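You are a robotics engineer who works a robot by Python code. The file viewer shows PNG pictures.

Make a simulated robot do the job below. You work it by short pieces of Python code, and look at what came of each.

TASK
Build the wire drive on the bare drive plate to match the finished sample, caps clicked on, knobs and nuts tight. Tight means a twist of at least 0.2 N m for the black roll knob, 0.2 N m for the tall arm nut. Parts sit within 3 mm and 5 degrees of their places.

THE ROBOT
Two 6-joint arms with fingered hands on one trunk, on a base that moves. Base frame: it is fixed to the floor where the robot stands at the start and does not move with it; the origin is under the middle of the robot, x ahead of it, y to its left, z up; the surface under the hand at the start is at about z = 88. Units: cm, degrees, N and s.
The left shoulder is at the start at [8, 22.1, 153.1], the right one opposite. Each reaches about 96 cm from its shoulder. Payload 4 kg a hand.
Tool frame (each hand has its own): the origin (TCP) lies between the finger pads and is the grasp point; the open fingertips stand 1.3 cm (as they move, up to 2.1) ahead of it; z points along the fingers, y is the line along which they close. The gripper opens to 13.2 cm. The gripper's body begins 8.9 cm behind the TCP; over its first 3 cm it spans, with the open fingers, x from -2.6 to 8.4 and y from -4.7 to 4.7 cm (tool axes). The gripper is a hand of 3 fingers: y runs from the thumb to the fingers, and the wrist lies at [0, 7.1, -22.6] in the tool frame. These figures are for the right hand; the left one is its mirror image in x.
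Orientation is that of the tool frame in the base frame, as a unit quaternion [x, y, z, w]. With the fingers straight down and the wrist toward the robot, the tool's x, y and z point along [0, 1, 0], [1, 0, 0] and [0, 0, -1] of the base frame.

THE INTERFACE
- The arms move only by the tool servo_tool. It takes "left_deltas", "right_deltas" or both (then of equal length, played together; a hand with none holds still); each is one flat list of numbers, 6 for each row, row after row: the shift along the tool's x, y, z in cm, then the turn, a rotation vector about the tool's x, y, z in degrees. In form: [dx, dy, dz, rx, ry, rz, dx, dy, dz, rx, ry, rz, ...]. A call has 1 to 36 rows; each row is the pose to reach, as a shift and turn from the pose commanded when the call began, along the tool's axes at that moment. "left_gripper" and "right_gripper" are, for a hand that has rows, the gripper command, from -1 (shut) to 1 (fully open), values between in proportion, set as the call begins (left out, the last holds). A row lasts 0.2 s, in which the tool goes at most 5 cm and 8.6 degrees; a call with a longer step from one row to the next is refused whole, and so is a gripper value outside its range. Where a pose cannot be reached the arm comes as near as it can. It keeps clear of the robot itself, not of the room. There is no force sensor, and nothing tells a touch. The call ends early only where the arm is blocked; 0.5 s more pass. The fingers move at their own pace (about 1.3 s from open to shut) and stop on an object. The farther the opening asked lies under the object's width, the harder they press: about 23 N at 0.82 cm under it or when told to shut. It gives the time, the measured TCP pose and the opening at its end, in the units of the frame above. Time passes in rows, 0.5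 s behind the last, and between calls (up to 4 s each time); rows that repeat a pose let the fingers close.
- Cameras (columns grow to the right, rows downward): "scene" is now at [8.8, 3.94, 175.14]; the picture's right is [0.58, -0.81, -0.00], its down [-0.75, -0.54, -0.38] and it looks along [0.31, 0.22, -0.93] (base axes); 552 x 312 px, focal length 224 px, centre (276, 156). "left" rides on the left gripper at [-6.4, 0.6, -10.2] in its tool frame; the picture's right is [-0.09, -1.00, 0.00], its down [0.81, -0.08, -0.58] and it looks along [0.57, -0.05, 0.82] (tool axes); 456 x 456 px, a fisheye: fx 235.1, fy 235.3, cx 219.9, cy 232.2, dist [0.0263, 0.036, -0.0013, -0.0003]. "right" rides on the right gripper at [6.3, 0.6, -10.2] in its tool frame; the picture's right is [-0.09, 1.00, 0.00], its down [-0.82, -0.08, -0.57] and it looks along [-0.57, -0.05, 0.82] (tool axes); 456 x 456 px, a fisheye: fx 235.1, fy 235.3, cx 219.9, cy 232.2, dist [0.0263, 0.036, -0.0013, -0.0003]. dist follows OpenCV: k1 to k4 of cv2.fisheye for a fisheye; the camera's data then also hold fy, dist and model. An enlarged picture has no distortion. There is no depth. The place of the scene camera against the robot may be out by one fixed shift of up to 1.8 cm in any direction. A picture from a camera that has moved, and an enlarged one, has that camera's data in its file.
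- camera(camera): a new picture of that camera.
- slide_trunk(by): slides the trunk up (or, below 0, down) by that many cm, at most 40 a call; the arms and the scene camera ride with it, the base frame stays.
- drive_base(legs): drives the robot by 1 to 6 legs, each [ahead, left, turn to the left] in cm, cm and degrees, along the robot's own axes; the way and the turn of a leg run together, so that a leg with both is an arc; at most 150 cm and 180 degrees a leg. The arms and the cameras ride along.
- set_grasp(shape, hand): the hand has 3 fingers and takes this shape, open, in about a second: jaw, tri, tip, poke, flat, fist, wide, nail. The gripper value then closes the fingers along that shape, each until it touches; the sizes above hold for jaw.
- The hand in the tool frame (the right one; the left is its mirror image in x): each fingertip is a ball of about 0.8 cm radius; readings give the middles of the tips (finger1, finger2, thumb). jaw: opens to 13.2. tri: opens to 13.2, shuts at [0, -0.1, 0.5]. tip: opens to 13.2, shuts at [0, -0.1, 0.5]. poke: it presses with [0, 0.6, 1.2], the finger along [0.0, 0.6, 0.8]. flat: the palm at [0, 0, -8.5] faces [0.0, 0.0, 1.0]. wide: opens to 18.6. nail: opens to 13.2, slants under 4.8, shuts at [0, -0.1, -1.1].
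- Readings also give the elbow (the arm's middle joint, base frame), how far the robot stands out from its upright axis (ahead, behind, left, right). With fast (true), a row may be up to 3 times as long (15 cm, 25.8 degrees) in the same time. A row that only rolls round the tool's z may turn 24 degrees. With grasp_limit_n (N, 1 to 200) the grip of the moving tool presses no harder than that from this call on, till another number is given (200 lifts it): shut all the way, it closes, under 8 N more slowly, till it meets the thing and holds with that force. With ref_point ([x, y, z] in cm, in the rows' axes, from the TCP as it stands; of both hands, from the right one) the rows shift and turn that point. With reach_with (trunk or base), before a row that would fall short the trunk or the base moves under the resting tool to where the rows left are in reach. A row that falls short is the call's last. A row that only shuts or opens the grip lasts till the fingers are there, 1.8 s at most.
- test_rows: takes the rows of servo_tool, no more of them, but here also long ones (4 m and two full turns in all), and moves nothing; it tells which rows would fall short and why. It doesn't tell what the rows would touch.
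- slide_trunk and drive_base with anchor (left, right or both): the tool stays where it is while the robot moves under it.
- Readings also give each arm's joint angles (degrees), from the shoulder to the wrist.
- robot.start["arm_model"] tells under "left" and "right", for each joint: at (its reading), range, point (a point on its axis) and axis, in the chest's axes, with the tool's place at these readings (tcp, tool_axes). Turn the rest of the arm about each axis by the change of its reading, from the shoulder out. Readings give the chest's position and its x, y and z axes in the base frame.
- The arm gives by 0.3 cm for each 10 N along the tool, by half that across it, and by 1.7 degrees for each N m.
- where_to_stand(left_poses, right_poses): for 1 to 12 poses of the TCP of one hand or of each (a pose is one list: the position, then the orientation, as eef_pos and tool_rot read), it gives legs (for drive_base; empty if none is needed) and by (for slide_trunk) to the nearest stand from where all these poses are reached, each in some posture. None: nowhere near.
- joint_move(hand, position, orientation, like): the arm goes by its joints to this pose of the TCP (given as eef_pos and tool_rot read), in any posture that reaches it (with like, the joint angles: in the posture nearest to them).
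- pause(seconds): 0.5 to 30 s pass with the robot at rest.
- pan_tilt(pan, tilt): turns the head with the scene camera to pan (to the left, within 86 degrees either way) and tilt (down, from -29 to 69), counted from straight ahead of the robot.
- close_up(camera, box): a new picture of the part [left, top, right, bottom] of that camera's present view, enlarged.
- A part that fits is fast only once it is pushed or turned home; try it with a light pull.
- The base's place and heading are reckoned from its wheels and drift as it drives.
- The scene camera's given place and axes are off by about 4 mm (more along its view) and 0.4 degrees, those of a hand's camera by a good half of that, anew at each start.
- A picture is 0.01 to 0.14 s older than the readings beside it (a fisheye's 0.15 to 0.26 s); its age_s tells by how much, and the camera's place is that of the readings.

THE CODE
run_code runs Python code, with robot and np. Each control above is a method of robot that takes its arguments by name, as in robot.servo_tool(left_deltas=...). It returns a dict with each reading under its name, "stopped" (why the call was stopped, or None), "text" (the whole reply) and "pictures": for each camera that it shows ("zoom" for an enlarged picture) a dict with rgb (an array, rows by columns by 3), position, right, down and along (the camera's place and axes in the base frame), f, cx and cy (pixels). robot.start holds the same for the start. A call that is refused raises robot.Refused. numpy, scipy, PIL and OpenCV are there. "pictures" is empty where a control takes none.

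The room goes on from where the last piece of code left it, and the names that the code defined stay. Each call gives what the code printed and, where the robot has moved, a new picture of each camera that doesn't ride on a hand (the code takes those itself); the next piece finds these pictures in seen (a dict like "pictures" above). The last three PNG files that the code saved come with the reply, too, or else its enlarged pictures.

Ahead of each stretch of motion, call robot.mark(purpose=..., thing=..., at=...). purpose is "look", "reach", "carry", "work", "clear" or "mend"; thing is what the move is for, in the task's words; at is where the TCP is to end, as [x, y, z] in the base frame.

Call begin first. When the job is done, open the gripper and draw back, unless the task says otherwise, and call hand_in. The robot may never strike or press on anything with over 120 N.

Request:
begin()

```text
The code runs in /workdir/runs/start0.
clock: 0.0
left_eef_pos: [57.29, 40.21, 100.0]
left_tool_rot: [0.685, 0.685, 0.224, 0.105]
left_width: 13.21
left_shape: jaw
left_fingertips: [[-1.19, 7.4, 0.5], [1.17, 7.41, 0.51], [0.03, -7.49, 0.43]]
left_joint angles: [17.2, 14.9, 0.0, 90.4, -13.5, -114.8, -18.5]
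left_elbow: [20.74, 25.89, 117.94]
right_eef_pos: [59.4, 4.04, 98.56]
right_tool_rot: [0.707, 0.707, -0.001, -0.001]
right_width: 13.21
right_shape: jaw
right_fingertips: [[1.16, 7.42, 0.44], [-1.22, 7.39, 0.42], [-0.01, -7.43, 0.42]]
right_joint angles: [-24.2, 48.9, 0.0, 30.5, 17.0, -115.8, 26.6]
right_elbow: [36.16, -9.6, 131.42]
trunk travel left (down, up): [-78.4, 5.6]
robot x, y, heading: [-0.14, -0.19, 0.0]
stands out: [73.0, 29.0, 42.5, 31.4]
chest position: [0.49, 0.17, 153.23]
chest axes: [[1.0, 0.0, -0.0031], [0.0, 1.0, -0.0011], [0.0031, 0.0011, 1.0]]
head pan, tilt: [35.5, 67.7]
at 0 s; pictures: scene
```

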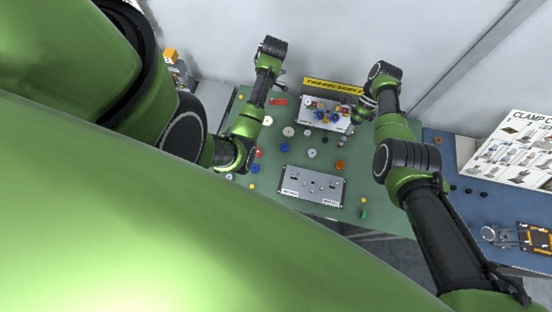

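```python
import json
from PIL import Image
print({k:v for k,v in robot.start.items() if k not in('pictures','text')})
def save(p,name):
    Image.fromarray(p['rgb']).save(name)
r=robot.close_up(camera='scene',box=[210,70,390,230])
p=r['pictures']['zoom'];print(p['rgb'].shape,{k:v for k,v in p.items() if k!='rgb'})
save(p,'a.png')
r=robot.camera(camera='left');p=r['pictures']['left'];save(p,'b.png');print({k:v for k,v in p.items() if k!='rgb'})
r=robot.camera(camera='right');p=r['pictures']['right'];save(p,'c.png');print({k:v for k,v in p.items() if k!='rgb'})
```

```text
{'stopped': None, 'clock': 0.0, 'left_eef_pos': [57.29, 40.21, 100.0], 'left_tool_rot': [0.685, 0.685, 0.224, 0.105], 'left_width': 13.21, 'left_shape': 'jaw', 'left_fingertips': [[-1.19, 7.4, 0.5], [1.17, 7.41, 0.51], [0.03, -7.49, 0.43]], 'left_joint angles': [17.2, 14.9, 0.0, 90.4, -13.5, -114.8, -18.5], 'left_elbow': [20.74, 25.89, 117.94], 'right_eef_pos': [59.4, 4.04, 98.56], 'right_tool_rot': [0.707, 0.707, -0.001, -0.001], 'right_width': 13.21, 'right_shape': 'jaw', 'right_fingertips': [[1.16, 7.42, 0.44], [-1.22, 7.39, 0.42], [-0.01, -7.43, 0.42]], 'right_joint angles': [-24.2, 48.9, 0.0, 30.5, 17.0, -115.8, 26.6], 'right_elbow': [36.16, -9.6, 131.42], 'trunk travel left (down, up)': [-78.4, 5.6], 'robot x, y, heading': [-0.14, -0.19, 0.0], 'stands out': [73.0, 29.0, 42.5, 31.4], 'chest position': [0.49, 0.17, 153.23], 'chest axes': [[1.0, 0.0, -0.0031], [0.0, 1.0, -0.0011], [0.0031, 0.0011, 1.0]], 'head pan, tilt': [35.5, 67.7], 'arm_model': {'left': {'at': [17.2, 14.92, 0.0, 90.38, -13.47, -114.79, -18.49], 'range': [[-107.0, 107.0], [-66.0, 124.0], [0.0, 0.0], [2.0, 147.0], [-164.0, 164.0], [-115.0, 115.0], [-172.0, 172.0]], 'point': [[7.5, 21.9, 10.42], [7.53, 21.91, 0.06], [10.33, 22.78,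 -10.8], [20.36, 25.89, -35.15], [31.41, 29.31, -35.89], [52.82, 35.94, -29.67], [51.25, 37.01, -36.41]], 'axis': [[-0.0031, -0.0011, 1.0], [0.2958, -0.9553, -0.0002], [0.0, 0.0, 0.0], [0.2958, -0.9553, -0.0002], [-0.9206, -0.285, -0.2671], [0.3471, -0.9105, -0.2247], [0.2234, -0.1524, 0.9627]], 'slides': [False, False, False, False, False, False, False], 'tcp': [56.79, 39.95, -52.63], 'tool_axes': [[-0.0402, 0.9854, 0.1653], [0.8896, -0.04, 0.4549], [0.4549, 0.1654, -0.8751]]}, 'right': {'at': [-24.2, 48.94, 0.0, 30.51, 16.97, -115.77, 26.57], 'range': [[-107.0, 107.0], [-66.0, 124.0], [0.0, 0.0], [2.0, 147.0], [-164.0, 164.0], [-115.0, 115.0], [-172.0, 172.0]], 'point': [[7.5, -22.26, 10.37], [7.53, -22.25, 0.01], [15.29, -18.77, -7.35], [35.66, -9.62, -21.65], [44.86, -5.49, -27.36], [65.73, 3.89, -31.54], [61.25, 3.89, -36.92]], 'axis': [[0.0031, 0.0011, -1.0], [0.4098, -0.9122, 0.0002], [0.0, 0.0, 0.0], [0.4098, -0.9122, 0.0002], [0.8973, 0.4031, -0.1798], [0.3441, -0.894, -0.2869], [-0.6391, 0.0008, -0.7691]], 'slides': [False, False, False, False, False, False, False], 'tcp': [58.77, 3.91, -54.13], 'tool_axes': [[-0.0002, 1.0, 0.0012], [1.0, 0.0001, 0.0048], [0.0048, 0.0012, -1.0]]}}}
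(312, 552, 3) {'position': array([  8.8 ,   3.94, 175.14]), 'right': array([ 0.581 , -0.8139, -0.0009]), 'down': array([-0.7541, -0.5379, -0.3768]), 'along': array([ 0.3062,  0.2196, -0.9263]), 'f': 437.7, 'cx': 229.2, 'cy': 167.7, 'age_s': 0.028}
{'position': array([ 53.57,  32.22, 108.26]), 'right': array([-0.8846, -0.054 , -0.4634]), 'down': array([-0.3594,  0.7119,  0.6033]), 'along': array([ 0.2974,  0.7002, -0.6491]), 'f': 235.1, 'cx': 219.9, 'cy': 232.2, 'fy': 235.3, 'dist': array([ 0.0263,  0.036 , -0.0013, -0.0003]), 'model': 'fisheye', 'age_s': 0.231}
{'position': array([ 59.97,  10.57, 108.77]), 'right': array([ 9.957e-01, -9.260e-02, -2.000e-04]), 'down': array([-0.0756, -0.8138,  0.5763]), 'along': array([-0.0536, -0.5738, -0.8173]), 'f': 235.1, 'cx': 219.9, 'cy': 232.2, 'fy': 235.3, 'dist': array([ 0.0263,  0.036 , -0.0013, -0.0003]), 'model': 'fisheye', 'age_s': 0.213}
at 0 s; pictures: a.png, b.png, c.png
```

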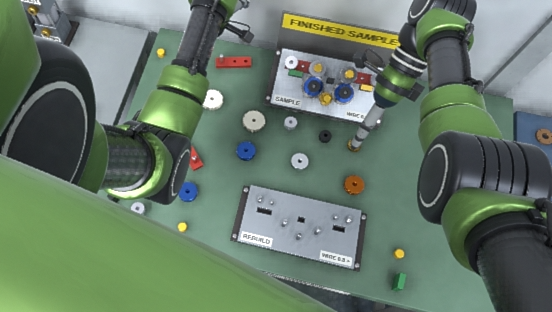

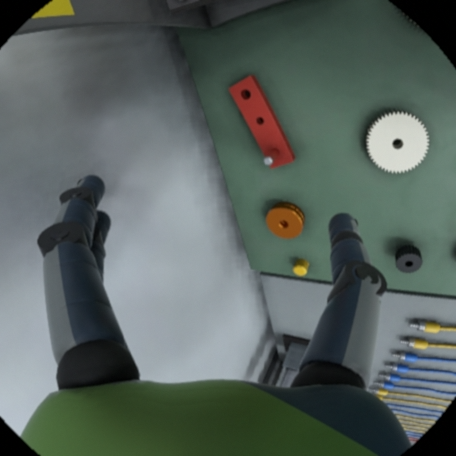

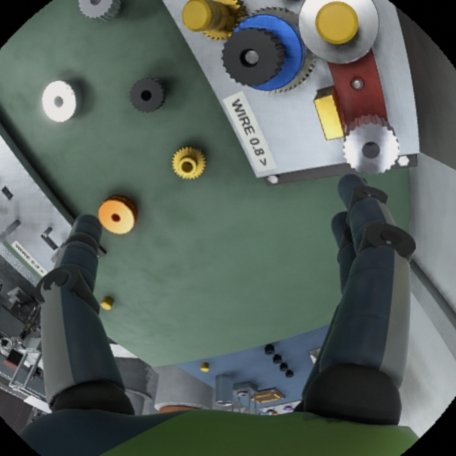

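```python
def zoom(cam,box,name=None,scale=2):
    r=robot.close_up(camera=cam,box=box)
    p=r['pictures']['zoom']
    if name:
        im=Image.fromarray(p['rgb']); im=im.resize((im.width*scale,im.height*scale),Image.LANCZOS); im.save(name)
    return p
zs=zoom('scene',[285,85,377,137],'a.png')
zb=zoom('scene',[266,160,358,212],'b.png')
zm=zoom('scene',[265,115,357,167],'c.png')
for p in (zs,zb,zm): print({k:v for k,v in p.items() if k!='rgb'})
```

```text
{'position': array([  8.8 ,   3.94, 175.14]), 'right': array([ 0.581 , -0.8139, -0.0009]), 'down': array([-0.7541, -0.5379, -0.3768]), 'along': array([ 0.3062,  0.2196, -0.9263]), 'f': 1346.8, 'cx': -54.0, 'cy': 426.0, 'age_s': 0.028}
{'position': array([  8.8 ,   3.94, 175.14]), 'right': array([ 0.581 , -0.8139, -0.0009]), 'down': array([-0.7541, -0.5379, -0.3768]), 'along': array([ 0.3062,  0.2196, -0.9263]), 'f': 1346.8, 'cx': 60.0, 'cy': -24.0, 'age_s': 0.028}
{'position': array([  8.8 ,   3.94, 175.14]), 'right': array([ 0.581 , -0.8139, -0.0009]), 'down': array([-0.7541, -0.5379, -0.3768]), 'along': array([ 0.3062,  0.2196, -0.9263]), 'f': 1346.8, 'cx': 66.0, 'cy': 246.0, 'age_s': 0.028}
at 0 s; pictures: a.png, b.png, c.png
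```

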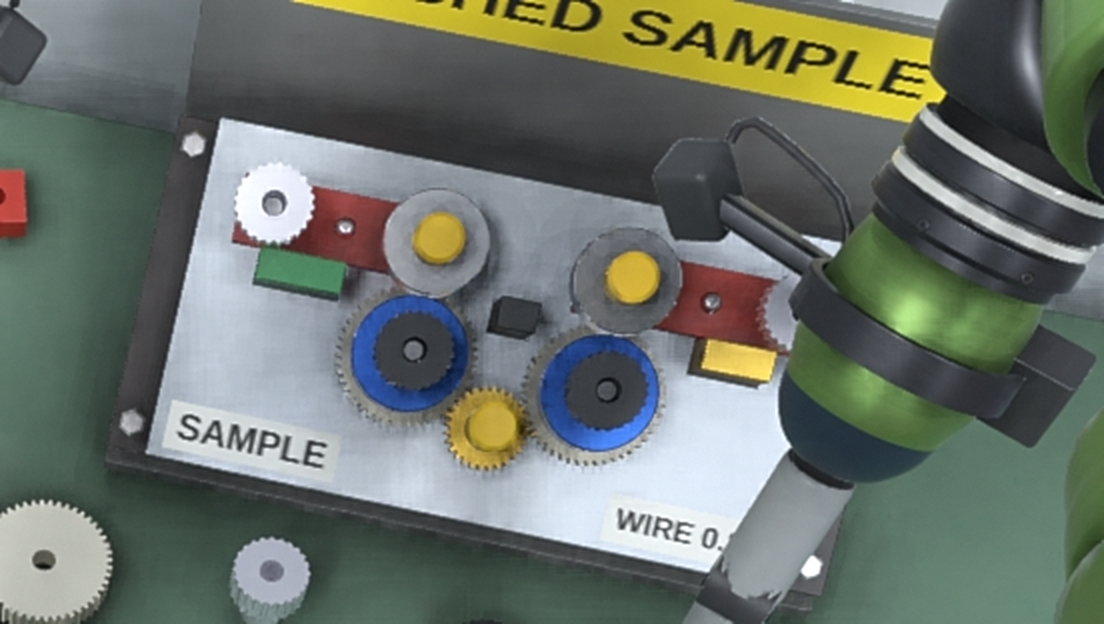

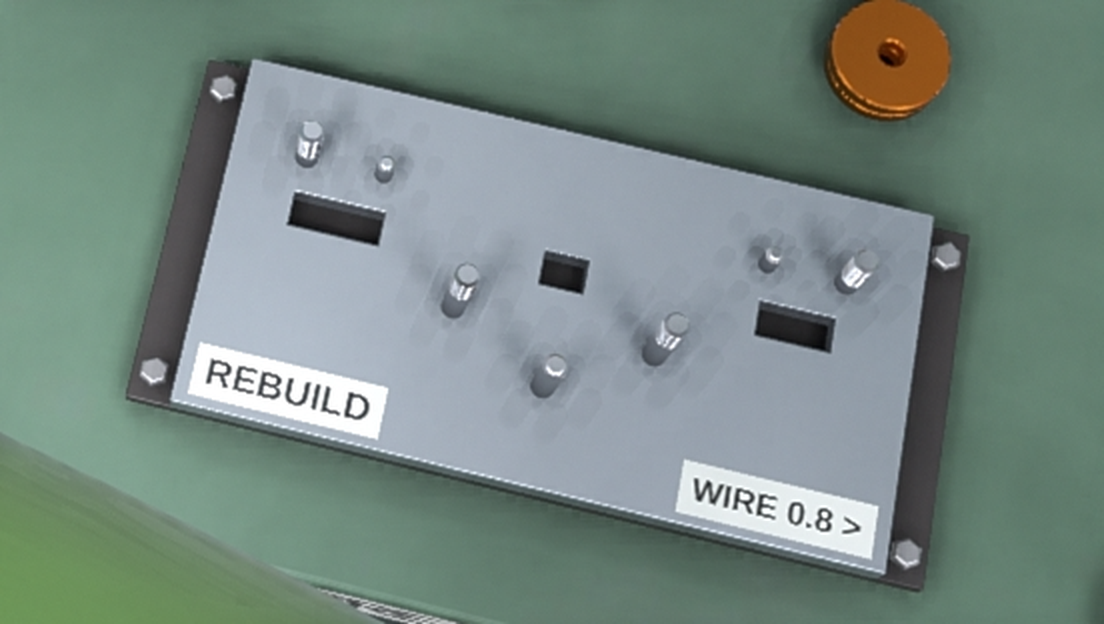

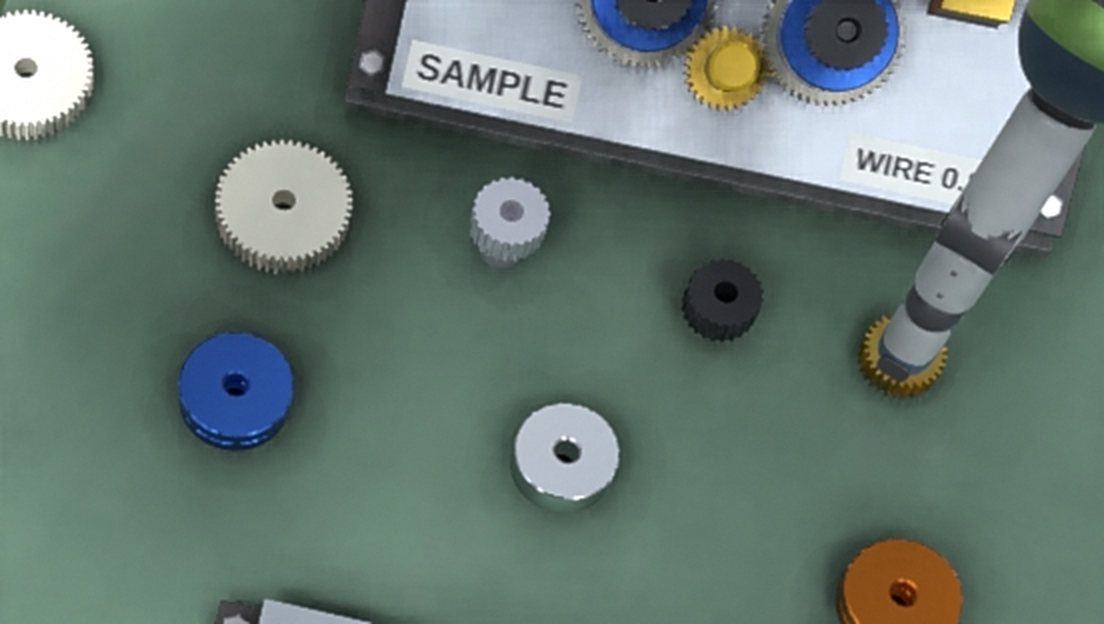

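```python
z1=zoom('scene',[210,80,302,132],'a.png')
z2=zoom('scene',[205,135,297,197],'b.png')
z3=zoom('scene',[320,165,412,227],'c.png')
```

```text
at 0 s; pictures: a.png, b.png, c.png
```

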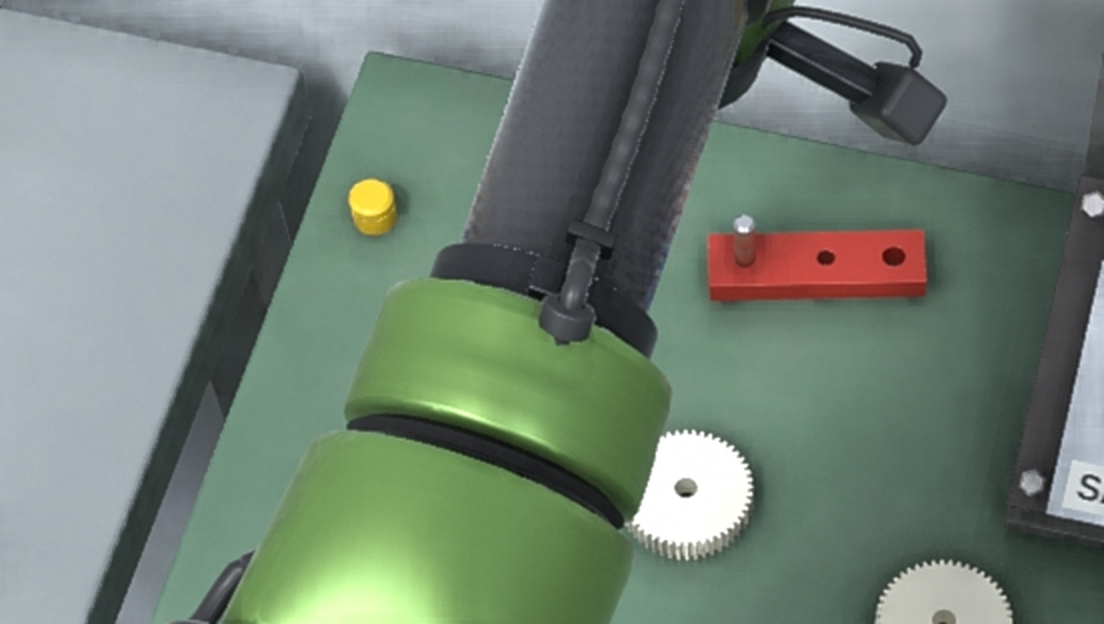

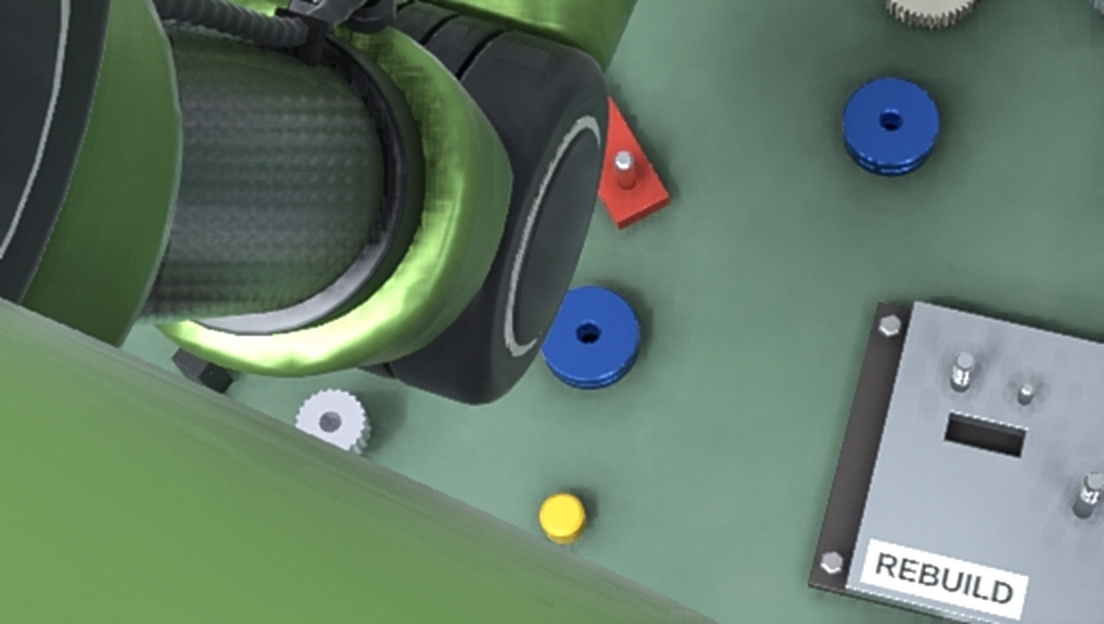

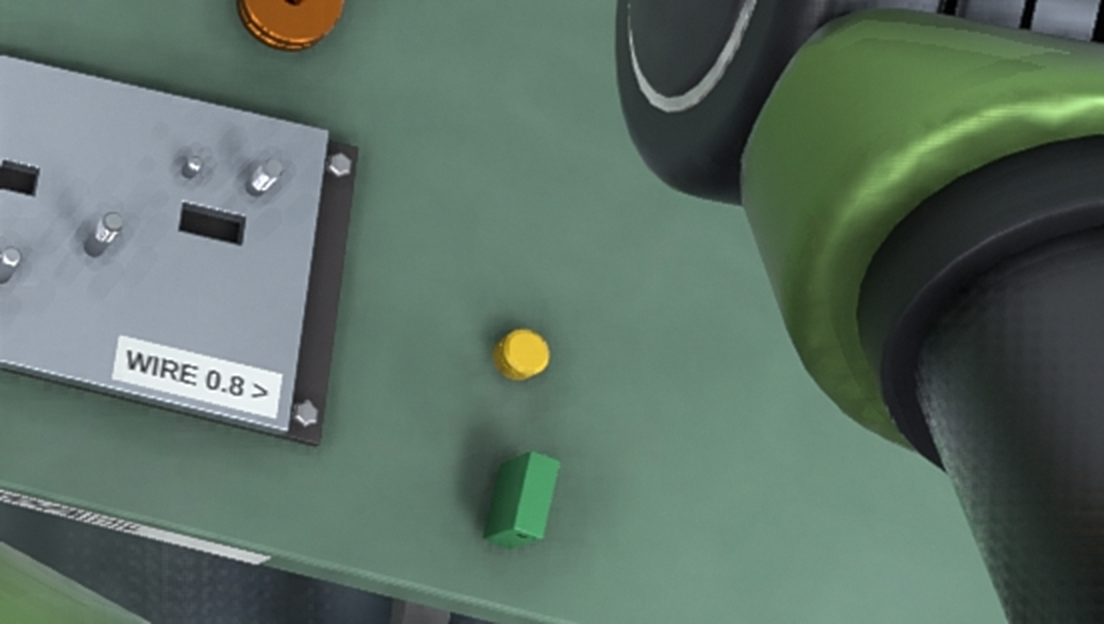

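```python
lib = r'''
import numpy as np, cv2, pickle
from PIL import Image, ImageDraw
from scipy.spatial.transform import Rotation as Rot
def ray(p,u,v):
    if p.get('model')=='fisheye':
        x=(u-p['cx'])/p['f']; y=(v-p['cy'])/p['fy']; rd=np.hypot(x,y); k=p['dist']; th=rd
        for _ in range(20):
            f=th*(1+k[0]*th**2+k[1]*th**4+k[2]*th**6+k[3]*th**8)-rd
            df=1+3*k[0]*th**2+5*k[1]*th**4+7*k[2]*th**6+9*k[3]*th**8
            th-=f/df
        s=np.sin(th)/max(rd,1e-9); d=np.array([x*s,y*s,np.cos(th)])
    else:
        d=np.array([(u-p['cx'])/p['f'],(v-p['cy'])/p.get('fy',p['f']),1.])
    w=d[0]*np.asarray(p['right'])+d[1]*np.asarray(p['down'])+d[2]*np.asarray(p['along'])
    return w/np.linalg.norm(w)
def onz(p,u,v,z):
    d=ray(p,u,v); o=np.asarray(p['position'],float)
    return o+d*(z-o[2])/d[2]
def proj(p,X):
    X=np.asarray(X,float); d=X-np.asarray(p['position'])
    x=d@np.asarray(p['right']); y=d@np.asarray(p['down']); z=d@np.asarray(p['along'])
    if p.get('model')=='fisheye':
        r=np.hypot(x,y); th=np.arctan2(r,z); k=p['dist']
        rd=th*(1+k[0]*th**2+k[1]*th**4+k[2]*th**6+k[3]*th**8)
        s=rd/np.maximum(r,1e-9)
        return np.stack([p['cx']+p['f']*x*s,p['cy']+p['fy']*y*s],-1)
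    return np.stack([p['cx']+p['f']*x/z,p['cy']+p.get('fy',p['f'])*y/z],-1)
def tri(obs):
    A=np.zeros((3,3));b=np.zeros(3)
    for p,u,v in obs:
        d=ray(p,u,v);M=np.eye(3)-np.outer(d,d);A+=M;b+=M@np.asarray(p['position'])
    X=np.linalg.solve(A,b)
    res=[float(np.linalg.norm(np.cross(ray(p,u,v),X-np.asarray(p['position'])))) for p,u,v in obs]
    return X,np.round(res,3)
def save(p,name,scale=1):
    im=Image.fromarray(p['rgb'] if isinstance(p,dict) else p)
    if scale!=1: im=im.resize((int(im.width*scale),int(im.height*scale)),Image.LANCZOS)
    im.save(name)
def meta(p): return {k:v for k,v in p.items() if k!='rgb'}
'''
open('lib.py','w').write(lib); exec(lib)
np.set_printoptions(precision=2,suppress=True,linewidth=160)
def P(p,u,v,z,s=2): return onz(p,(u+.5)/s-.5,(v+.5)/s-.5,z)
for n,(p,u,v,z) in dict(plate_bl=(zb,172,402,90),plate_br=(zb,884,573,90),plate_tl=(zb,252,60,90),plate_tr=(zb,932,216,90),
  s_tl=(zs,221,118,90),s_bl=(zs,146,453,90),
  gearA=(zm,284,200,89.2),gearB=(z1,686,488,89.2),nutA=(zm,511,210,92),knobA=(zm,726,291,90),prollA=(zm,567,450,90),blueA=(zm,236,383,89.5),
  orangeA=(zm,903,592,89.5),pinion=(zm,903,355,89.2),capA=(z1,372,197,90),armA=(z1,826,257,89),armBpin=(z2,625,180,89),blueB=(z2,588,333,89.5),
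  nutB=(z2,330,421,92),capB=(z2,562,516,90),blk=(z2,205,372,90),capC=(z3,526,352,90),green=(z3,533,495,91),
  table_far_left=(z1,370,52,88),table_far2=(z1,1070,190,88),table_near=(z3,0,485,88),table_near2=(z3,560,620,88)).items():
    print(n,P(p,u,v,z))
zl=zoom('left',[200,40,456,296],'a.png');print(meta(zl),zl['rgb'].shape)
zr=zoom('right',[170,0,430,200],'b.png');print(meta(zr))
zr2=zoom('right',[0,0,230,260],'c.png')
```

```text
plate_bl [25.28 13.78 90.  ]
plate_br [33.77 -7.4  90.  ]
plate_tl [36.34 18.27 90.  ]
plate_tr [44.81 -2.97 90.  ]
s_tl [69.03 31.54 90.  ]
s_bl [55.04 25.73 90.  ]
gearA [49.64 26.48 89.2 ]
gearB [48.66 37.3  89.2 ]
nutA [52.57 19.09 92.  ]
knobA [55.3  11.57 90.  ]
prollA [46.89 12.89 90.  ]
blueA [42.56 23.7  89.5 ]
orangeA [49.28  0.93 89.5 ]
pinion [57.19  5.29 89.2 ]
capA [51.66 54.4  90.  ]
armA [60.09 39.07 89.  ]
armBpin [34.13 31.23 89.  ]
blueB [27.82 28.25 89.5 ]
nutB [18.7  33.41 92.  ]
capB [21.21 24.37 90.  ]
blk [17.62 39.44 90.  ]
capC [ 41.55 -13.29  90.  ]
green [ 36.63 -15.69  91.  ]
table_far_left [58.11 60.08 88.  ]
table_far2 [68.81 33.51 88.  ]
table_near [26.28  0.14 88.  ]
table_near2 [ 34.15 -19.28  88.  ]
{'position': array([ 53.57,  32.22, 108.26]), 'right': array([-0.88, -0.05, -0.46]), 'down': array([-0.36,  0.71,  0.6 ]), 'along': array([ 0.3 ,  0.7 , -0.65]), 'f': 179.8, 'cx': 70.2, 'cy': 385.4, 'age_s': 0.231} (456, 456, 3)
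{'position': array([ 59.97,  10.57, 108.77]), 'right': array([ 1.  , -0.09, -0.  ]), 'down': array([-0.08, -0.81,  0.58]), 'along': array([-0.05, -0.57, -0.82]), 'f': 186.6, 'cx': 55.7, 'cy': 399.9, 'age_s': 0.213}
at 0 s; pictures: a.png, b.png, c.png
```

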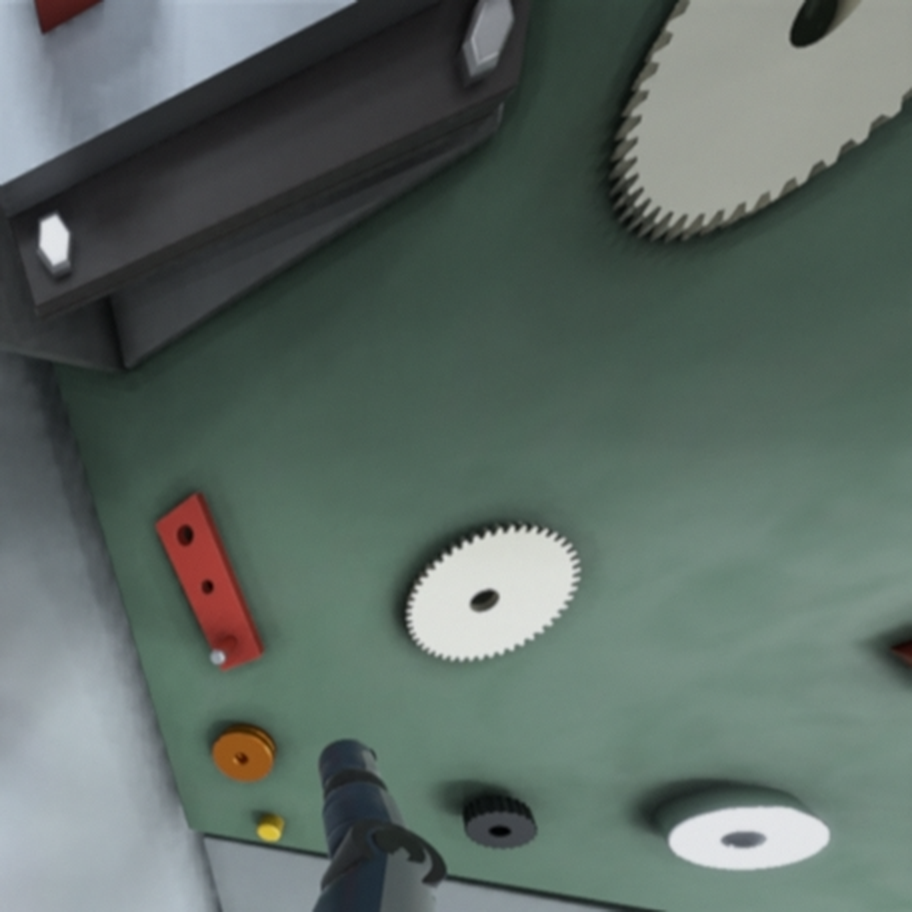

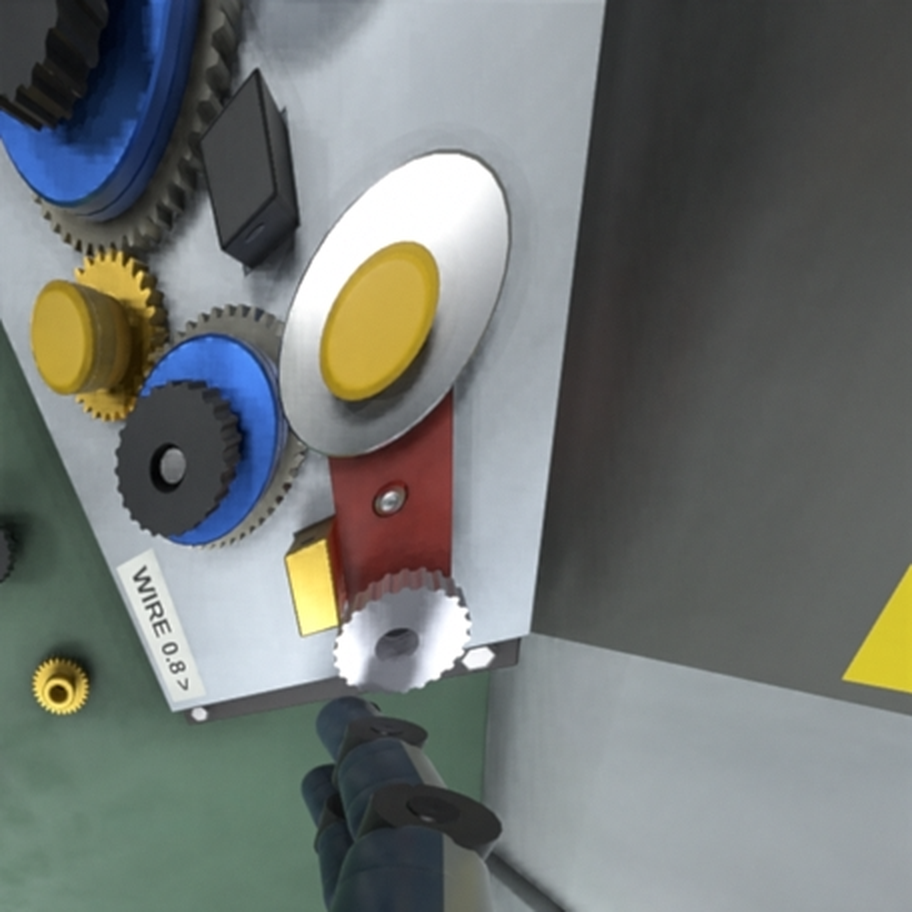

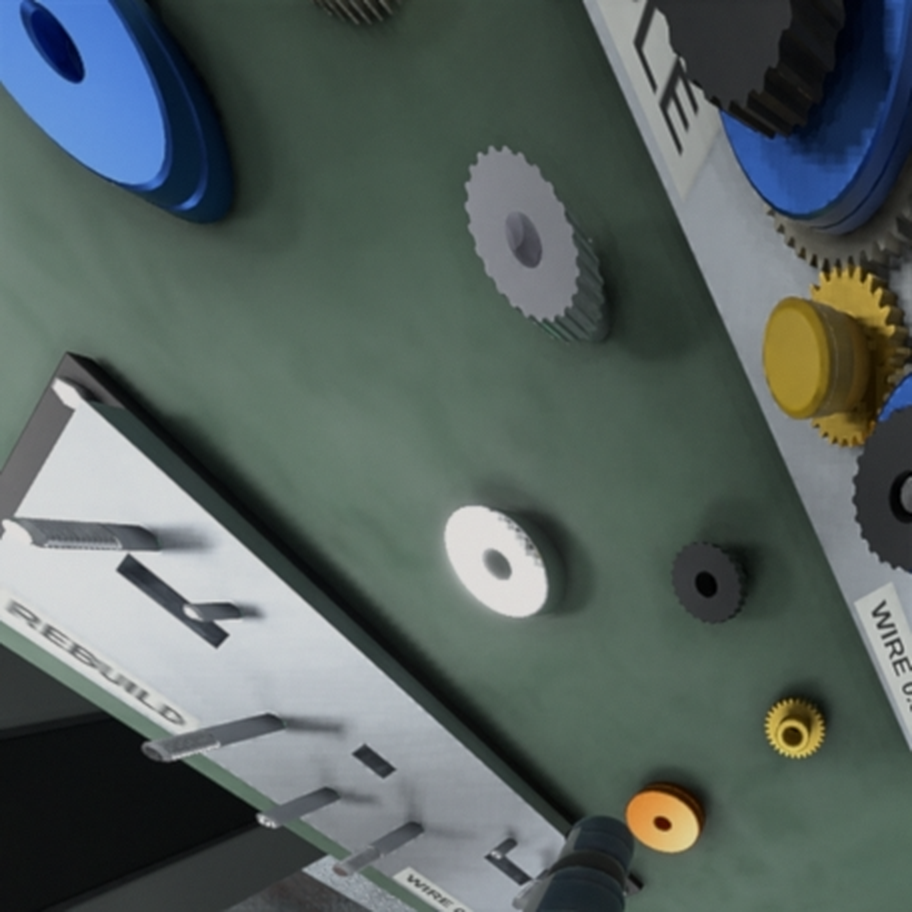

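```python
import time
lib2=r'''
from scipy.optimize import least_squares
AM=robot.start['arm_model']
def rotax(a,deg):
    a=np.asarray(a,float);n=np.linalg.norm(a)
    if n<1e-9: return np.eye(3)
    a=a/n;t=np.radians(deg);K=np.array([[0,-a[2],a[1]],[a[2],0,-a[0]],[-a[1],a[0],0]])
    return np.eye(3)+np.sin(t)*K+(1-np.cos(t))*K@K
def fk(h,q,pts=False):
    m=AM[h];R=np.eye(3);t=np.zeros(3);PP=[];AX=[]
    for i in range(7):
        pt=np.array(m['point'][i]);PP.append(R@pt+t);AX.append(R@np.array(m['axis'][i]))
        Ri=rotax(m['axis'][i],q[i]-m['at'][i]);t=t+R@(pt-Ri@pt);R=R@Ri
    p=R@np.array(m['tcp'])+t;Rt=R@np.array(m['tool_axes']).T
    if pts: return p,Rt,np.array(PP),np.array(AX)
    return p,Rt
IDX=[0,1,3,4,5,6]
def ik(h,p,R,q0,it=60):
    q=np.array(q0,float)
    for k in range(it):
        pp,RR,PP,AX=fk(h,q,True)
        e=np.r_[p-pp,Rot.from_matrix(R@RR.T).as_rotvec()*20]
        if np.linalg.norm(e)<1e-3: return q,True
        J=np.array([np.r_[np.cross(AX[i],pp-PP[i]),AX[i]*20] for i in IDX]).T
        dq=np.degrees(np.linalg.solve(J.T@J+0.05*np.eye(6),J.T@e))
        m=np.abs(dq).max()
        if m>20: dq*=20/m
        q[IDX]+=dq
    return q,np.linalg.norm(e)<0.05
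def margin(h,q):
    r=np.array(AM[h]['range']);return min(min(q[i]-r[i,0],r[i,1]-q[i]) for i in IDX)
def Rdown(yaw):
    # yaw: heading of the tool y axis (thumb->fingers) in the base frame
    c,s=np.cos(np.radians(yaw)),np.sin(np.radians(yaw))
    y=np.array([c,s,0]);z=np.array([0,0,-1.]);return np.stack([np.cross(y,z),y,z],1)
'''
open('lib2.py','w').write(lib2); exec(lib2)
CH=np.array(robot.start['chest position'])
for h in('left','right'):
    print(fk(h,AM[h]['at'])[0]+CH)
def sweep(h,pos,chest=CH,head=0):
    Rh=rotax([0,0,1],head)
    q=np.array(AM[h]['at']);p0,R0=fk(h,q)
    p=Rh.T@(np.array(pos)-chest)
    out={}
    sg=1 if h=='left' else -1
    for yaw in range(0,360,15):
        best=[]
        for s in ([0,20,0,70,0,-60,0],[0,20,0,70,0,-40,150],[0,20,0,70,0,-40,-150],[0,20,0,70,60,-60,90],[0,20,0,70,-60,-60,-90]):
            q,ok=ik(h,p,Rh.T@Rdown(yaw),s)
            if ok:
                q=(q+180)%360-180
                if not any(np.abs(q-b).max()<1 for b in best): best.append(q)
        out[yaw]=best
    return out
for h in ('left','right'):
    o=sweep(h,[35,6,93])
    print(h)
    for y,b in o.items(): print(y,[(np.round(q).astype(int).tolist(),round(margin(h,q))) for q in b])
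```

```text
[ 57.28  40.12 100.6 ]
[59.26  4.08 99.1 ]
left
0 [([-25, -1, 0, 97, 22, -131, 35], -16)]
15 [([-23, -2, 0, 98, 29, -126, 49], -11)]
30 [([-21, -4, 0, 101, 35, -119, 62], -4)]
45 [([-19, -7, 0, 103, 39, -111, 74], 4)]
60 [([-18, -9, 0, 105, 40, -102, 85], 13)]
75 [([-18, -12, 0, 108, 40, -93, 96], 22)]
90 [([-19, -15, 0, 110, 38, -82, 108], 33)]
105 [([-20, -18, 0, 112, 33, -72, 122], 35)]
120 [([-23, -20, 0, 114, 26, -63, 138], 33)]
135 [([-27, -21, 0, 115, 14, -56, 158], 14)]
150 [([-31, -21, 0, 115, -1, -54, -178], -6)]
165 [([-36, -21, 0, 115, -15, -57, -155], 17)]
180 [([-39, -19, 0, 114, -27, -64, -136], 33)]
195 [([-42, -17, 0, 112, -34, -74, -120], 35)]
210 [([-43, -15, 0, 110, -38, -84, -106], 31)]
225 [([-44, -12, 0, 108, -40, -94, -95], 21)]
240 [([-44, -9, 0, 105, -40, -103, -83], 12)]
255 [([-43, -6, 0, 103, -38, -112, -72], 3)]
270 [([-41, -4, 0, 100, -34, -120, -60], -5)]
285 [([-39, -2, 0, 98, -28, -127, -47], -12)]
300 [([-36, -1, 0, 97, -20, -132, -32], -17)]
315 [([-34, 0, 0, 96, -10, -135, -16], -20)]
330 [([-31, 0, 0, 95, 1, -136, 1], -21)]
345 [([-28, 0, 0, 96, 12, -135, 18], -20)]
right
0 [([-40, 9, 0, 85, 29, -123, 50], -8)]
15 [([-42, 11, 0, 83, 22, -129, 35], -14)]
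30 [([-44, 12, 0, 82, 12, -132, 19], -17)]
45 [([-46, 12, 0, 81, 1, -133, 1], -18)]
60 [([-48, 12, 0, 81, -10, -132, -16], -17)]
75 [([-51, 11, 0, 83, -20, -129, -32], -14)]
90 [([-53, 9, 0, 85, -28, -124, -47], -9)]
105 [([-54, 7, 0, 87, -34, -118, -61], -3)]
120 [([-56, 5, 0, 90, -38, -110, -73], 5)]
135 [([-56, 2, 0, 93, -40, -102, -85], 13)]
150 [([-57, -1, 0, 97, -40, -93, -96], 22)]
165 [([-56, -3, 0, 100, -38, -83, -109], 32)]
180 [([-55, -6, 0, 102, -33, -74, -122], 41)]
195 [([-53, -8, 0, 104, -26, -65, -138], 34)]
210 [([-50, -9, 0, 105, -15, -59, -157], 15)]
225 [([-47, -10, 0, 106, -1, -56, -178], -6)]
240 [([-43, -9, 0, 105, 13, -58, 160], 12)]
255 [([-40, -8, 0, 104, 24, -64, 141], 31)]
270 [([-38, -6, 0, 102, 32, -72, 125], 43)]
285 [([-36, -4, 0, 100, 37, -81, 111], 34)]
300 [([-36, -1, 0, 97, 40, -91, 98], 24)]
315 [([-36, 2, 0, 94, 40, -100, 87], 15)]
330 [([-37, 4, 0, 91, 39, -109, 75], 6)]
345 [([-38, 7, 0, 88, 35, -117, 63], -2)]
at 0 s; pictures: none, as the robot has not moved
```

```python
lib3=r'''
def yawrange(h,pos,base=(0,0,0),trunk=0,mg=3,step=6):
    Rh=rotax([0,0,1],base[2]);chest=np.array([base[0],base[1],153.23+trunk])+Rh@np.array([.6,.36,0])
    p=Rh.T@(np.array(pos)-chest)+np.array([0,0,.55])
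    sh=np.array(AM[h]['point'][1]);az=np.degrees(np.arctan2(p[1]-sh[1],p[0]-sh[0]))
    res=[]
    for sgn in (1,-1):
        pass
    ok=[]
    q=np.array([az*(1 if h=='left' else -1),20,0,70,0,-50,-178.])
    yaws=az+180+np.arange(0,361,step)
    q0=None
    for yw in yaws:
        q2,s=ik(h,p,Rdown(yw),q,30)
        if s: q=q2
        qq=(q2+180)%360-180
        ok.append(s and margin(h,qq)>=mg)
    out=[];st=None
    for yw,o in zip(yaws,ok):
        if o and st is None: st=yw
        if not o and st is not None: out.append((int(st+base[2]),int(yw-step+base[2])));st=None
    if st is not None: out.append((int(st+base[2]),int(yaws[-1]+base[2])))
    return out
'''
open('lib3.py','w').write(lib3); exec(lib3)
pts={n:P(zb,u,v,90) for n,(u,v) in dict(studL=(307,156),pinL=(383,174),rollL=(453,306),pinion=(543,386),rollR=(654,354),pinR=(768,263),studR=(848,282),slotL=(337,217),slotC=(564,272),slotR=(795,327)).items()}
for n,p in pts.items(): print(n,p)
parts=dict(gearB=(48.7,37.3),armA=(60,39),capA=(51.7,54.4),blk=(17.6,39.4),capB=(21.2,24.4),nutA=(52.6,19.1),pinion_=(57.2,5.3),green=(36.6,-15.7))
for base,tr in [((0,0,0),0),((0,0,0),5),((-7.4,-3,22),5),((-5,0,22),5)]:
    print('STAND',base,tr)
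    for n in('studL','rollL','rollR','studR'):
        print('  ',n,'L',yawrange('left',[*pts[n][:2],94],base,tr),'R',yawrange('right',[*pts[n][:2],94],base,tr))
    for n,p in parts.items():
        print('  ',n,'L',yawrange('left',[*p,89.5],base,tr),'R',yawrange('right',[*p,89.5],base,tr))
```

```text
studL [34.61 14.87 90.  ]
pinL [35.55 12.48 90.  ]
rollL [33.14  8.17 90.  ]
pinion [32.6  4.4 90. ]
rollR [35.56  2.05 90.  ]
pinR [40.31  0.6  90.  ]
studR [41.26 -1.84 90.  ]
slotL [33.44 12.9  90.  ]
slotC [36.19  5.85 90.  ]
slotR [38.97 -1.19 90.  ]
STAND (0, 0, 0) 0
   studL L [(176, 260), (428, 512)] R [(246, 342), (486, 582)]
   rollL L [(162, 246), (414, 498)] R [(242, 332), (488, 578)]
   rollR L [(155, 245), (401, 491)] R [(233, 323), (479, 569)]
   studR L [(155, 245), (401, 491)] R [(223, 313), (469, 559)]
   gearB L [(212, 320), (440, 548)] R []
   armA L [(209, 329), (425, 425)] R []
   capA L [(228, 354), (438, 438)] R []
   blk L [(247, 349), (493, 595)] R [(273, 327), (555, 609)]
   capB L [(195, 297), (441, 543)] R [(266, 386), (482, 602)]
   nutA L [(187, 295), (415, 523)] R [(234, 300), (504, 570)]
   pinion_ L [(172, 508)] R [(220, 322)]
   green L [(138, 258), (354, 474)] R [(204, 300), (444, 540)]
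STAND (0, 0, 0) 5
   studL L [(170, 272), (416, 512)] R [(246, 360), (468, 582)]
   rollL L [(156, 258), (402, 498)] R [(242, 344), (476, 578)]
   rollR L [(155, 257), (389, 491)] R [(233, 335), (467, 569)]
   studR L [(155, 263), (383, 491)] R [(223, 325), (457, 559)]
   gearB L [(212, 350), (410, 548)] R []
   armA L [(203, 293), (461, 461)] R []
   capA L [(228, 312), (480, 564)] R []
   blk L [(247, 367), (475, 595)] R [(267, 285), (597, 615)]
   capB L [(195, 315), (423, 543)] R [(266, 602)]
   nutA L [(187, 337), (373, 523)] R [(228, 264), (540, 576)]
   pinion_ L [(172, 280), (400, 508)] R [(214, 292), (484, 562)]
   green L [(138, 474)] R [(198, 318), (426, 546)]
STAND (-7.4, -3, 22) 5
   studL L [(184, 292), (412, 520)] R [(245, 353), (473, 581)]
   rollL L [(175, 283), (403, 511)] R [(240, 342), (474, 576)]
   rollR L [(168, 288), (384, 504)] R [(231, 333), (465, 567)]
   studR L [(167, 281), (389, 503)] R [(221, 323), (455, 557)]
   gearB L [(202, 250), (502, 550)] R []
   armA L [] R []
   capA L [] R []
   blk L [(221, 341), (449, 569)] R [(267, 303), (579, 615)]
   capB L [(193, 313), (421, 541)] R [(265, 601)]
   nutA L [(184, 220), (496, 532)] R [(227, 275), (527, 575)]
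   pinion_ L [] R [(213, 297), (477, 555)]
   green L [(146, 206), (434, 494)] R [(195, 315), (423, 543)]
STAND (-5, 0, 22) 5
   studL L [(179, 287), (407, 515)] R [(245, 353), (473, 581)]
   rollL L [(170, 278), (398, 506)] R [(240, 342), (474, 576)]
   rollR L [(164, 284), (380, 500)] R [(229, 331), (463, 565)]
   studR L [(163, 289)] R [(218, 320), (452, 554)]
   gearB L [(200, 272), (476, 548)] R []
   armA L [] R []
   capA L [] R []
   blk L [(219, 339), (447, 567)] R [(269, 335), (551, 617)]
   capB L [(187, 307), (415, 535)] R [(267, 399), (471, 603)]
   nutA L [(181, 235), (475, 529)] R [(226, 304), (496, 574)]
   pinion_ L [] R [(217, 325)]
   green L [(143, 203), (431, 491)] R [(189, 309), (417, 537)]
at 0 s; pictures: none, as the robot has not moved
```

```python
lib4=r'''
CAM={}
def grab(cam):
    p=robot.camera(camera=cam)['pictures'][cam];CAM[cam]=p;return p
def look(cam,X,rad,full=None):
    p=full or CAM[cam];X=np.asarray(X,float)
    d=X-p['position'];d/=np.linalg.norm(d)
    a=np.cross(d,[0.3,0.1,1]);a/=np.linalg.norm(a);b=np.cross(d,a)
    t=np.linspace(0,2*np.pi,16)
    uv=proj(p,X+rad*(np.outer(np.cos(t),a)+np.outer(np.sin(t),b)))
    H,W=p['rgb'].shape[:2]
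    lo=uv.min(0);hi=uv.max(0)
    box=[max(0,lo[0]),max(0,lo[1]),min(W,hi[0]+1),min(H,hi[1]+1)]
    box=[int(round(v)) for v in box]
    z=robot.close_up(camera=cam,box=box)['pictures']['zoom'];z['cam']=cam
    return z
def warp(p,X):
    uv=proj(p,X).astype(np.float32)
    return cv2.remap(p['rgb'],uv[...,0],uv[...,1],cv2.INTER_CUBIC,borderValue=(255,0,255))
def facing(p,X,rad,n=450):
    # virtual camera looking straight at X, z up in the picture
    X=np.asarray(X,float);d=X-p['position'];d/=np.linalg.norm(d)
    a=np.cross(d,[0,0,1.]);a/=np.linalg.norm(a);b=np.cross(d,a)
    g=np.linspace(-rad,rad,n)
    im=warp(p,X+g[None,:,None]*a+g[:,None,None]*b)
    D=np.linalg.norm(X-p['position'])
    return dict(rgb=im,position=p['position'],right=a,down=b,along=d,f=D*(n-1)/(2*rad),cx=(n-1)/2,cy=(n-1)/2)
def tile(ims,name,cols=3):
    ims=[i['rgb'] if isinstance(i,dict) else i for i in ims]
    h=max(i.shape[0] for i in ims);w=max(i.shape[1] for i in ims)
    rows=(len(ims)+cols-1)//cols
    T=np.zeros((rows*h,min(cols,len(ims))*w,3),np.uint8)
    for k,i in enumerate(ims): T[k//cols*h:k//cols*h+i.shape[0],k%cols*w:k%cols*w+i.shape[1]]=i
    Image.fromarray(T).save(name)
def gam(im,g=0.6):
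    im=im['rgb'] if isinstance(im,dict) else im
    return (255*(im/255.)**g).astype(np.uint8)
'''
open('lib4.py','w').write(lib4); exec(lib4)
for c in('scene','left','right'): grab(c)
S0=dict(CAM)
pr=CAM['right']
ims=[]
for box in ([280,0,356,76],[300,70,376,146],[330,105,406,181],[215,15,291,91],[175,0,251,76],[150,125,226,201]):
    ims.append(zoom('right',box))
tile(ims,'a.png')
ims=[]
for X,r in [((49.6,26.5,89),3),((48.7,37.3,89),3),((52.6,19.1,90.5),3),((42.6,23.7,89),3),((27.8,28.3,89),3),((36.6,-15.7,90),3)]:
    ims.append(facing(look('scene',X,r),X,r))
tile(ims,'b.png')
ims=[]
for X,r in [((52.6,19.1,90.5),3),((55.3,11.6,89),2.5),((46.9,12.9,89),2.5),((42.6,23.7,89),3),((49.3,0.9,89),3),((35,6,91),7)]:
    ims.append(facing(look('right',X,r*1.2),X,r))
tile(ims,'c.png')
```

```text
at 0 s; pictures: a.png, b.png, c.png
```

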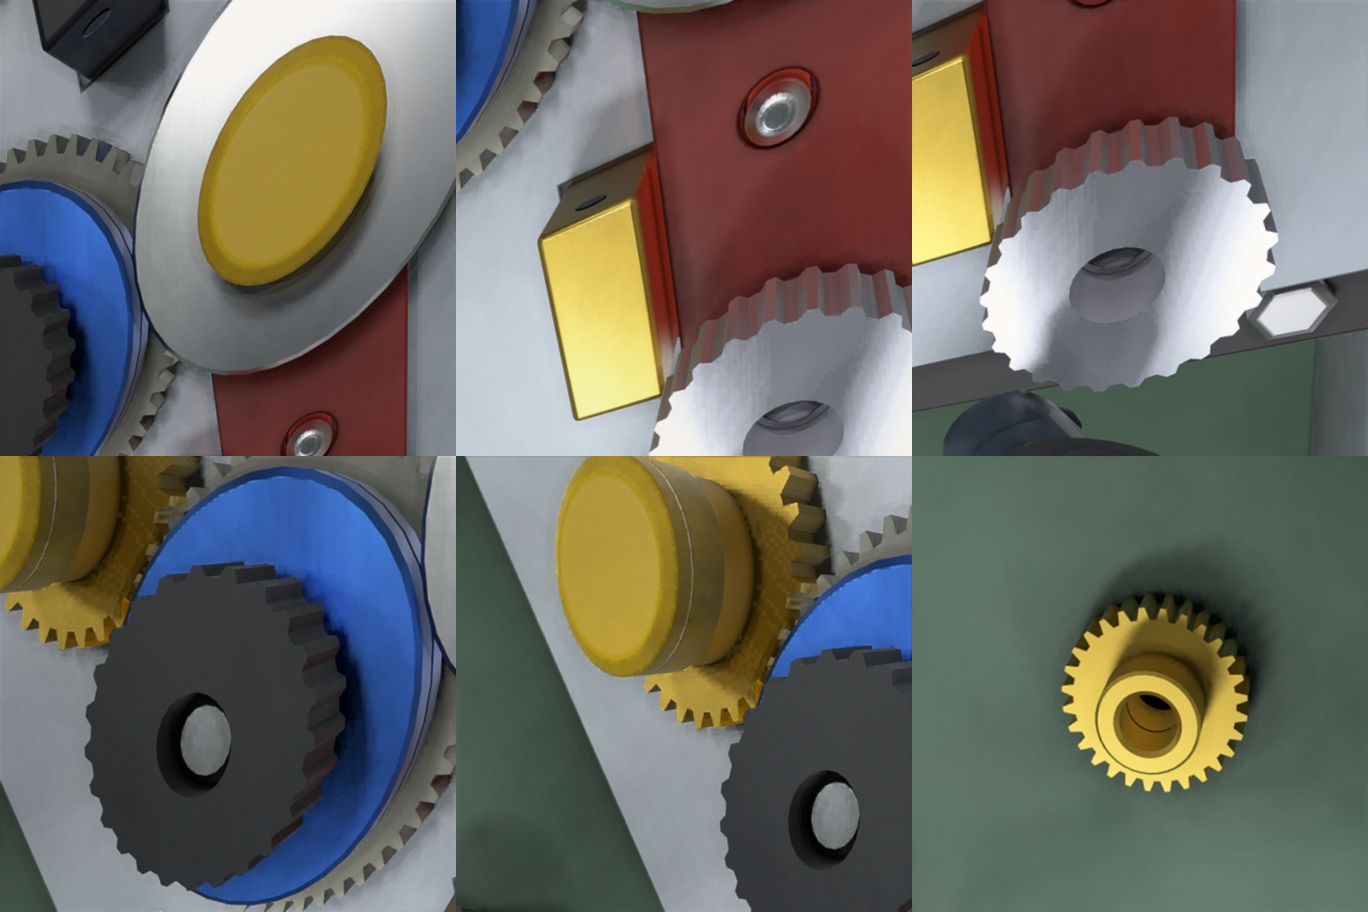

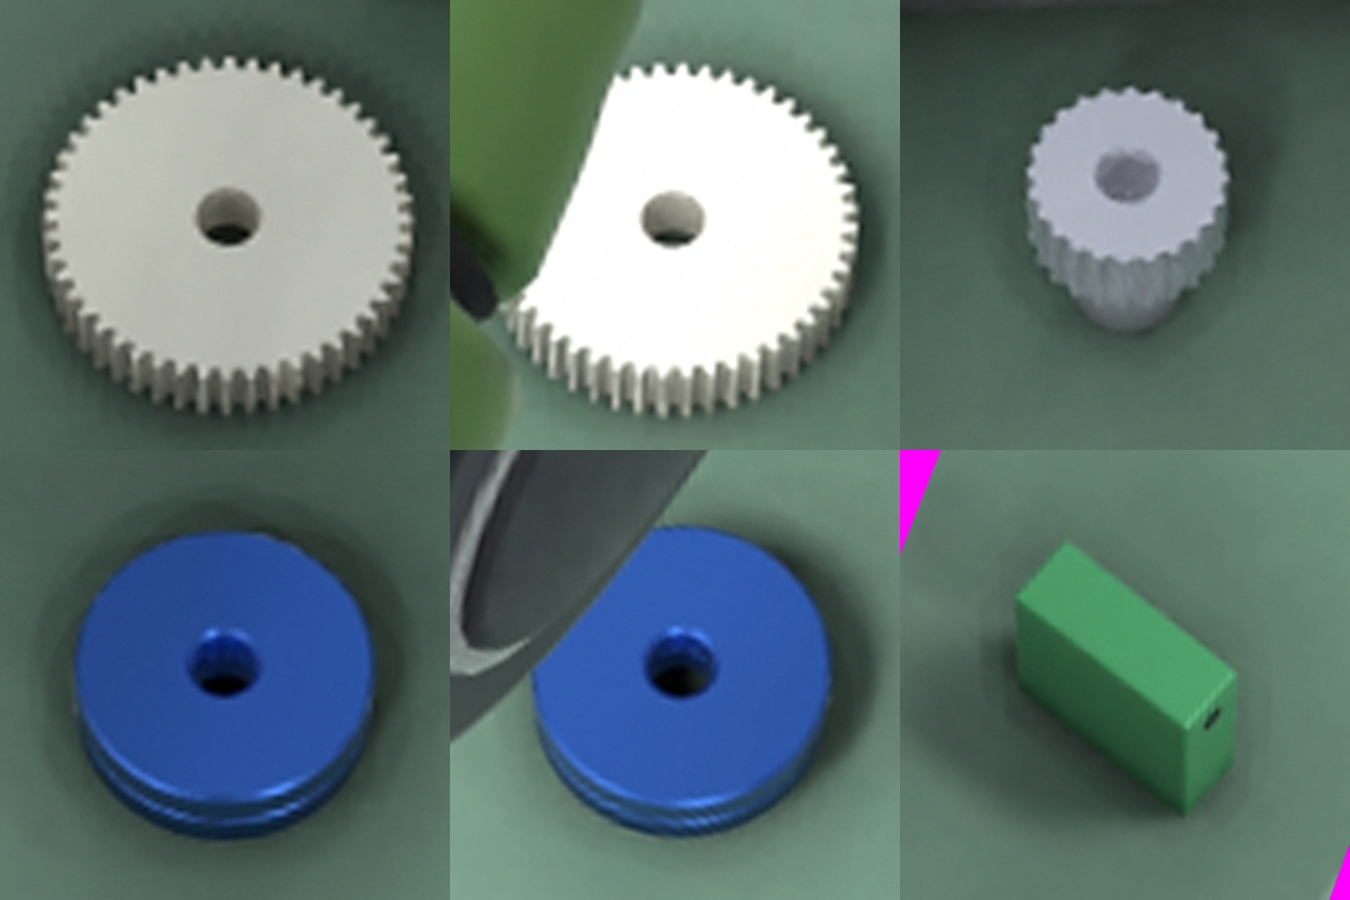

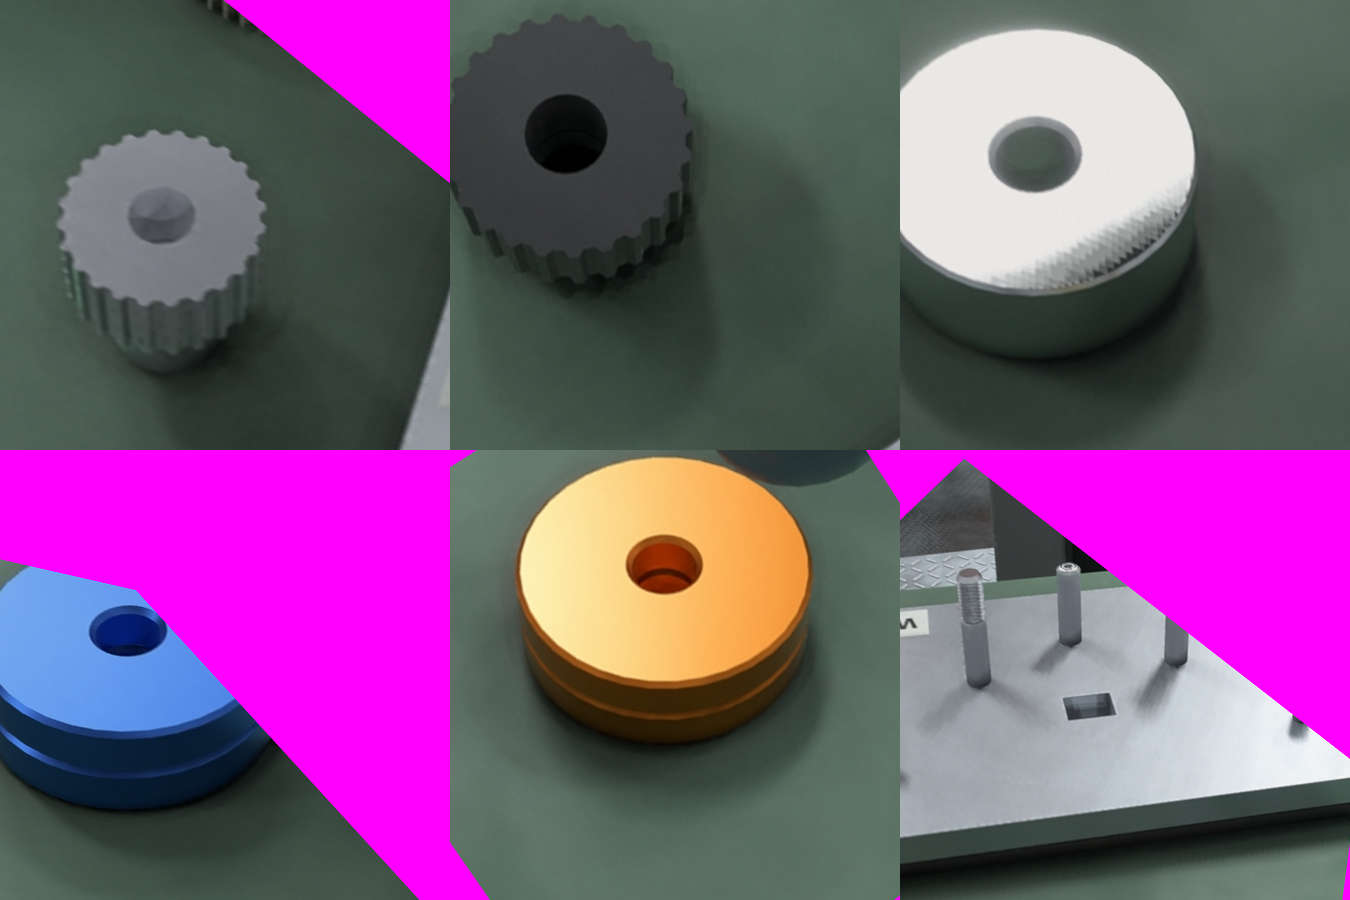

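```python
FR=ims  # right facing views
ims2=[]
for X,r in [((49.6,26.5,89.5),3.5),((48.7,37.3,89.5),3.5),((60,39,89.5),5),((51.7,54.4,90),3),((44,47,89.5),4),((57,47,89),4)]:
    ims2.append(facing(look('left',X,r*1.2),X,r))
FL=ims2
tile(ims2,'a.png')
ims3=[]
for X,r in [((34.6,14.9,92),4),((33.1,8.2,92),4),((35.5,2,92),4),((41,-1.5,92),4),((33.5,13,90),3),((57.2,5.3,89.5),2.5)]:
    ims3.append(facing(look('right',X,r*1.3),X,r))
FR2=ims3
tile(ims3,'b.png')
```

```text
at 0 s; pictures: a.png, b.png
```

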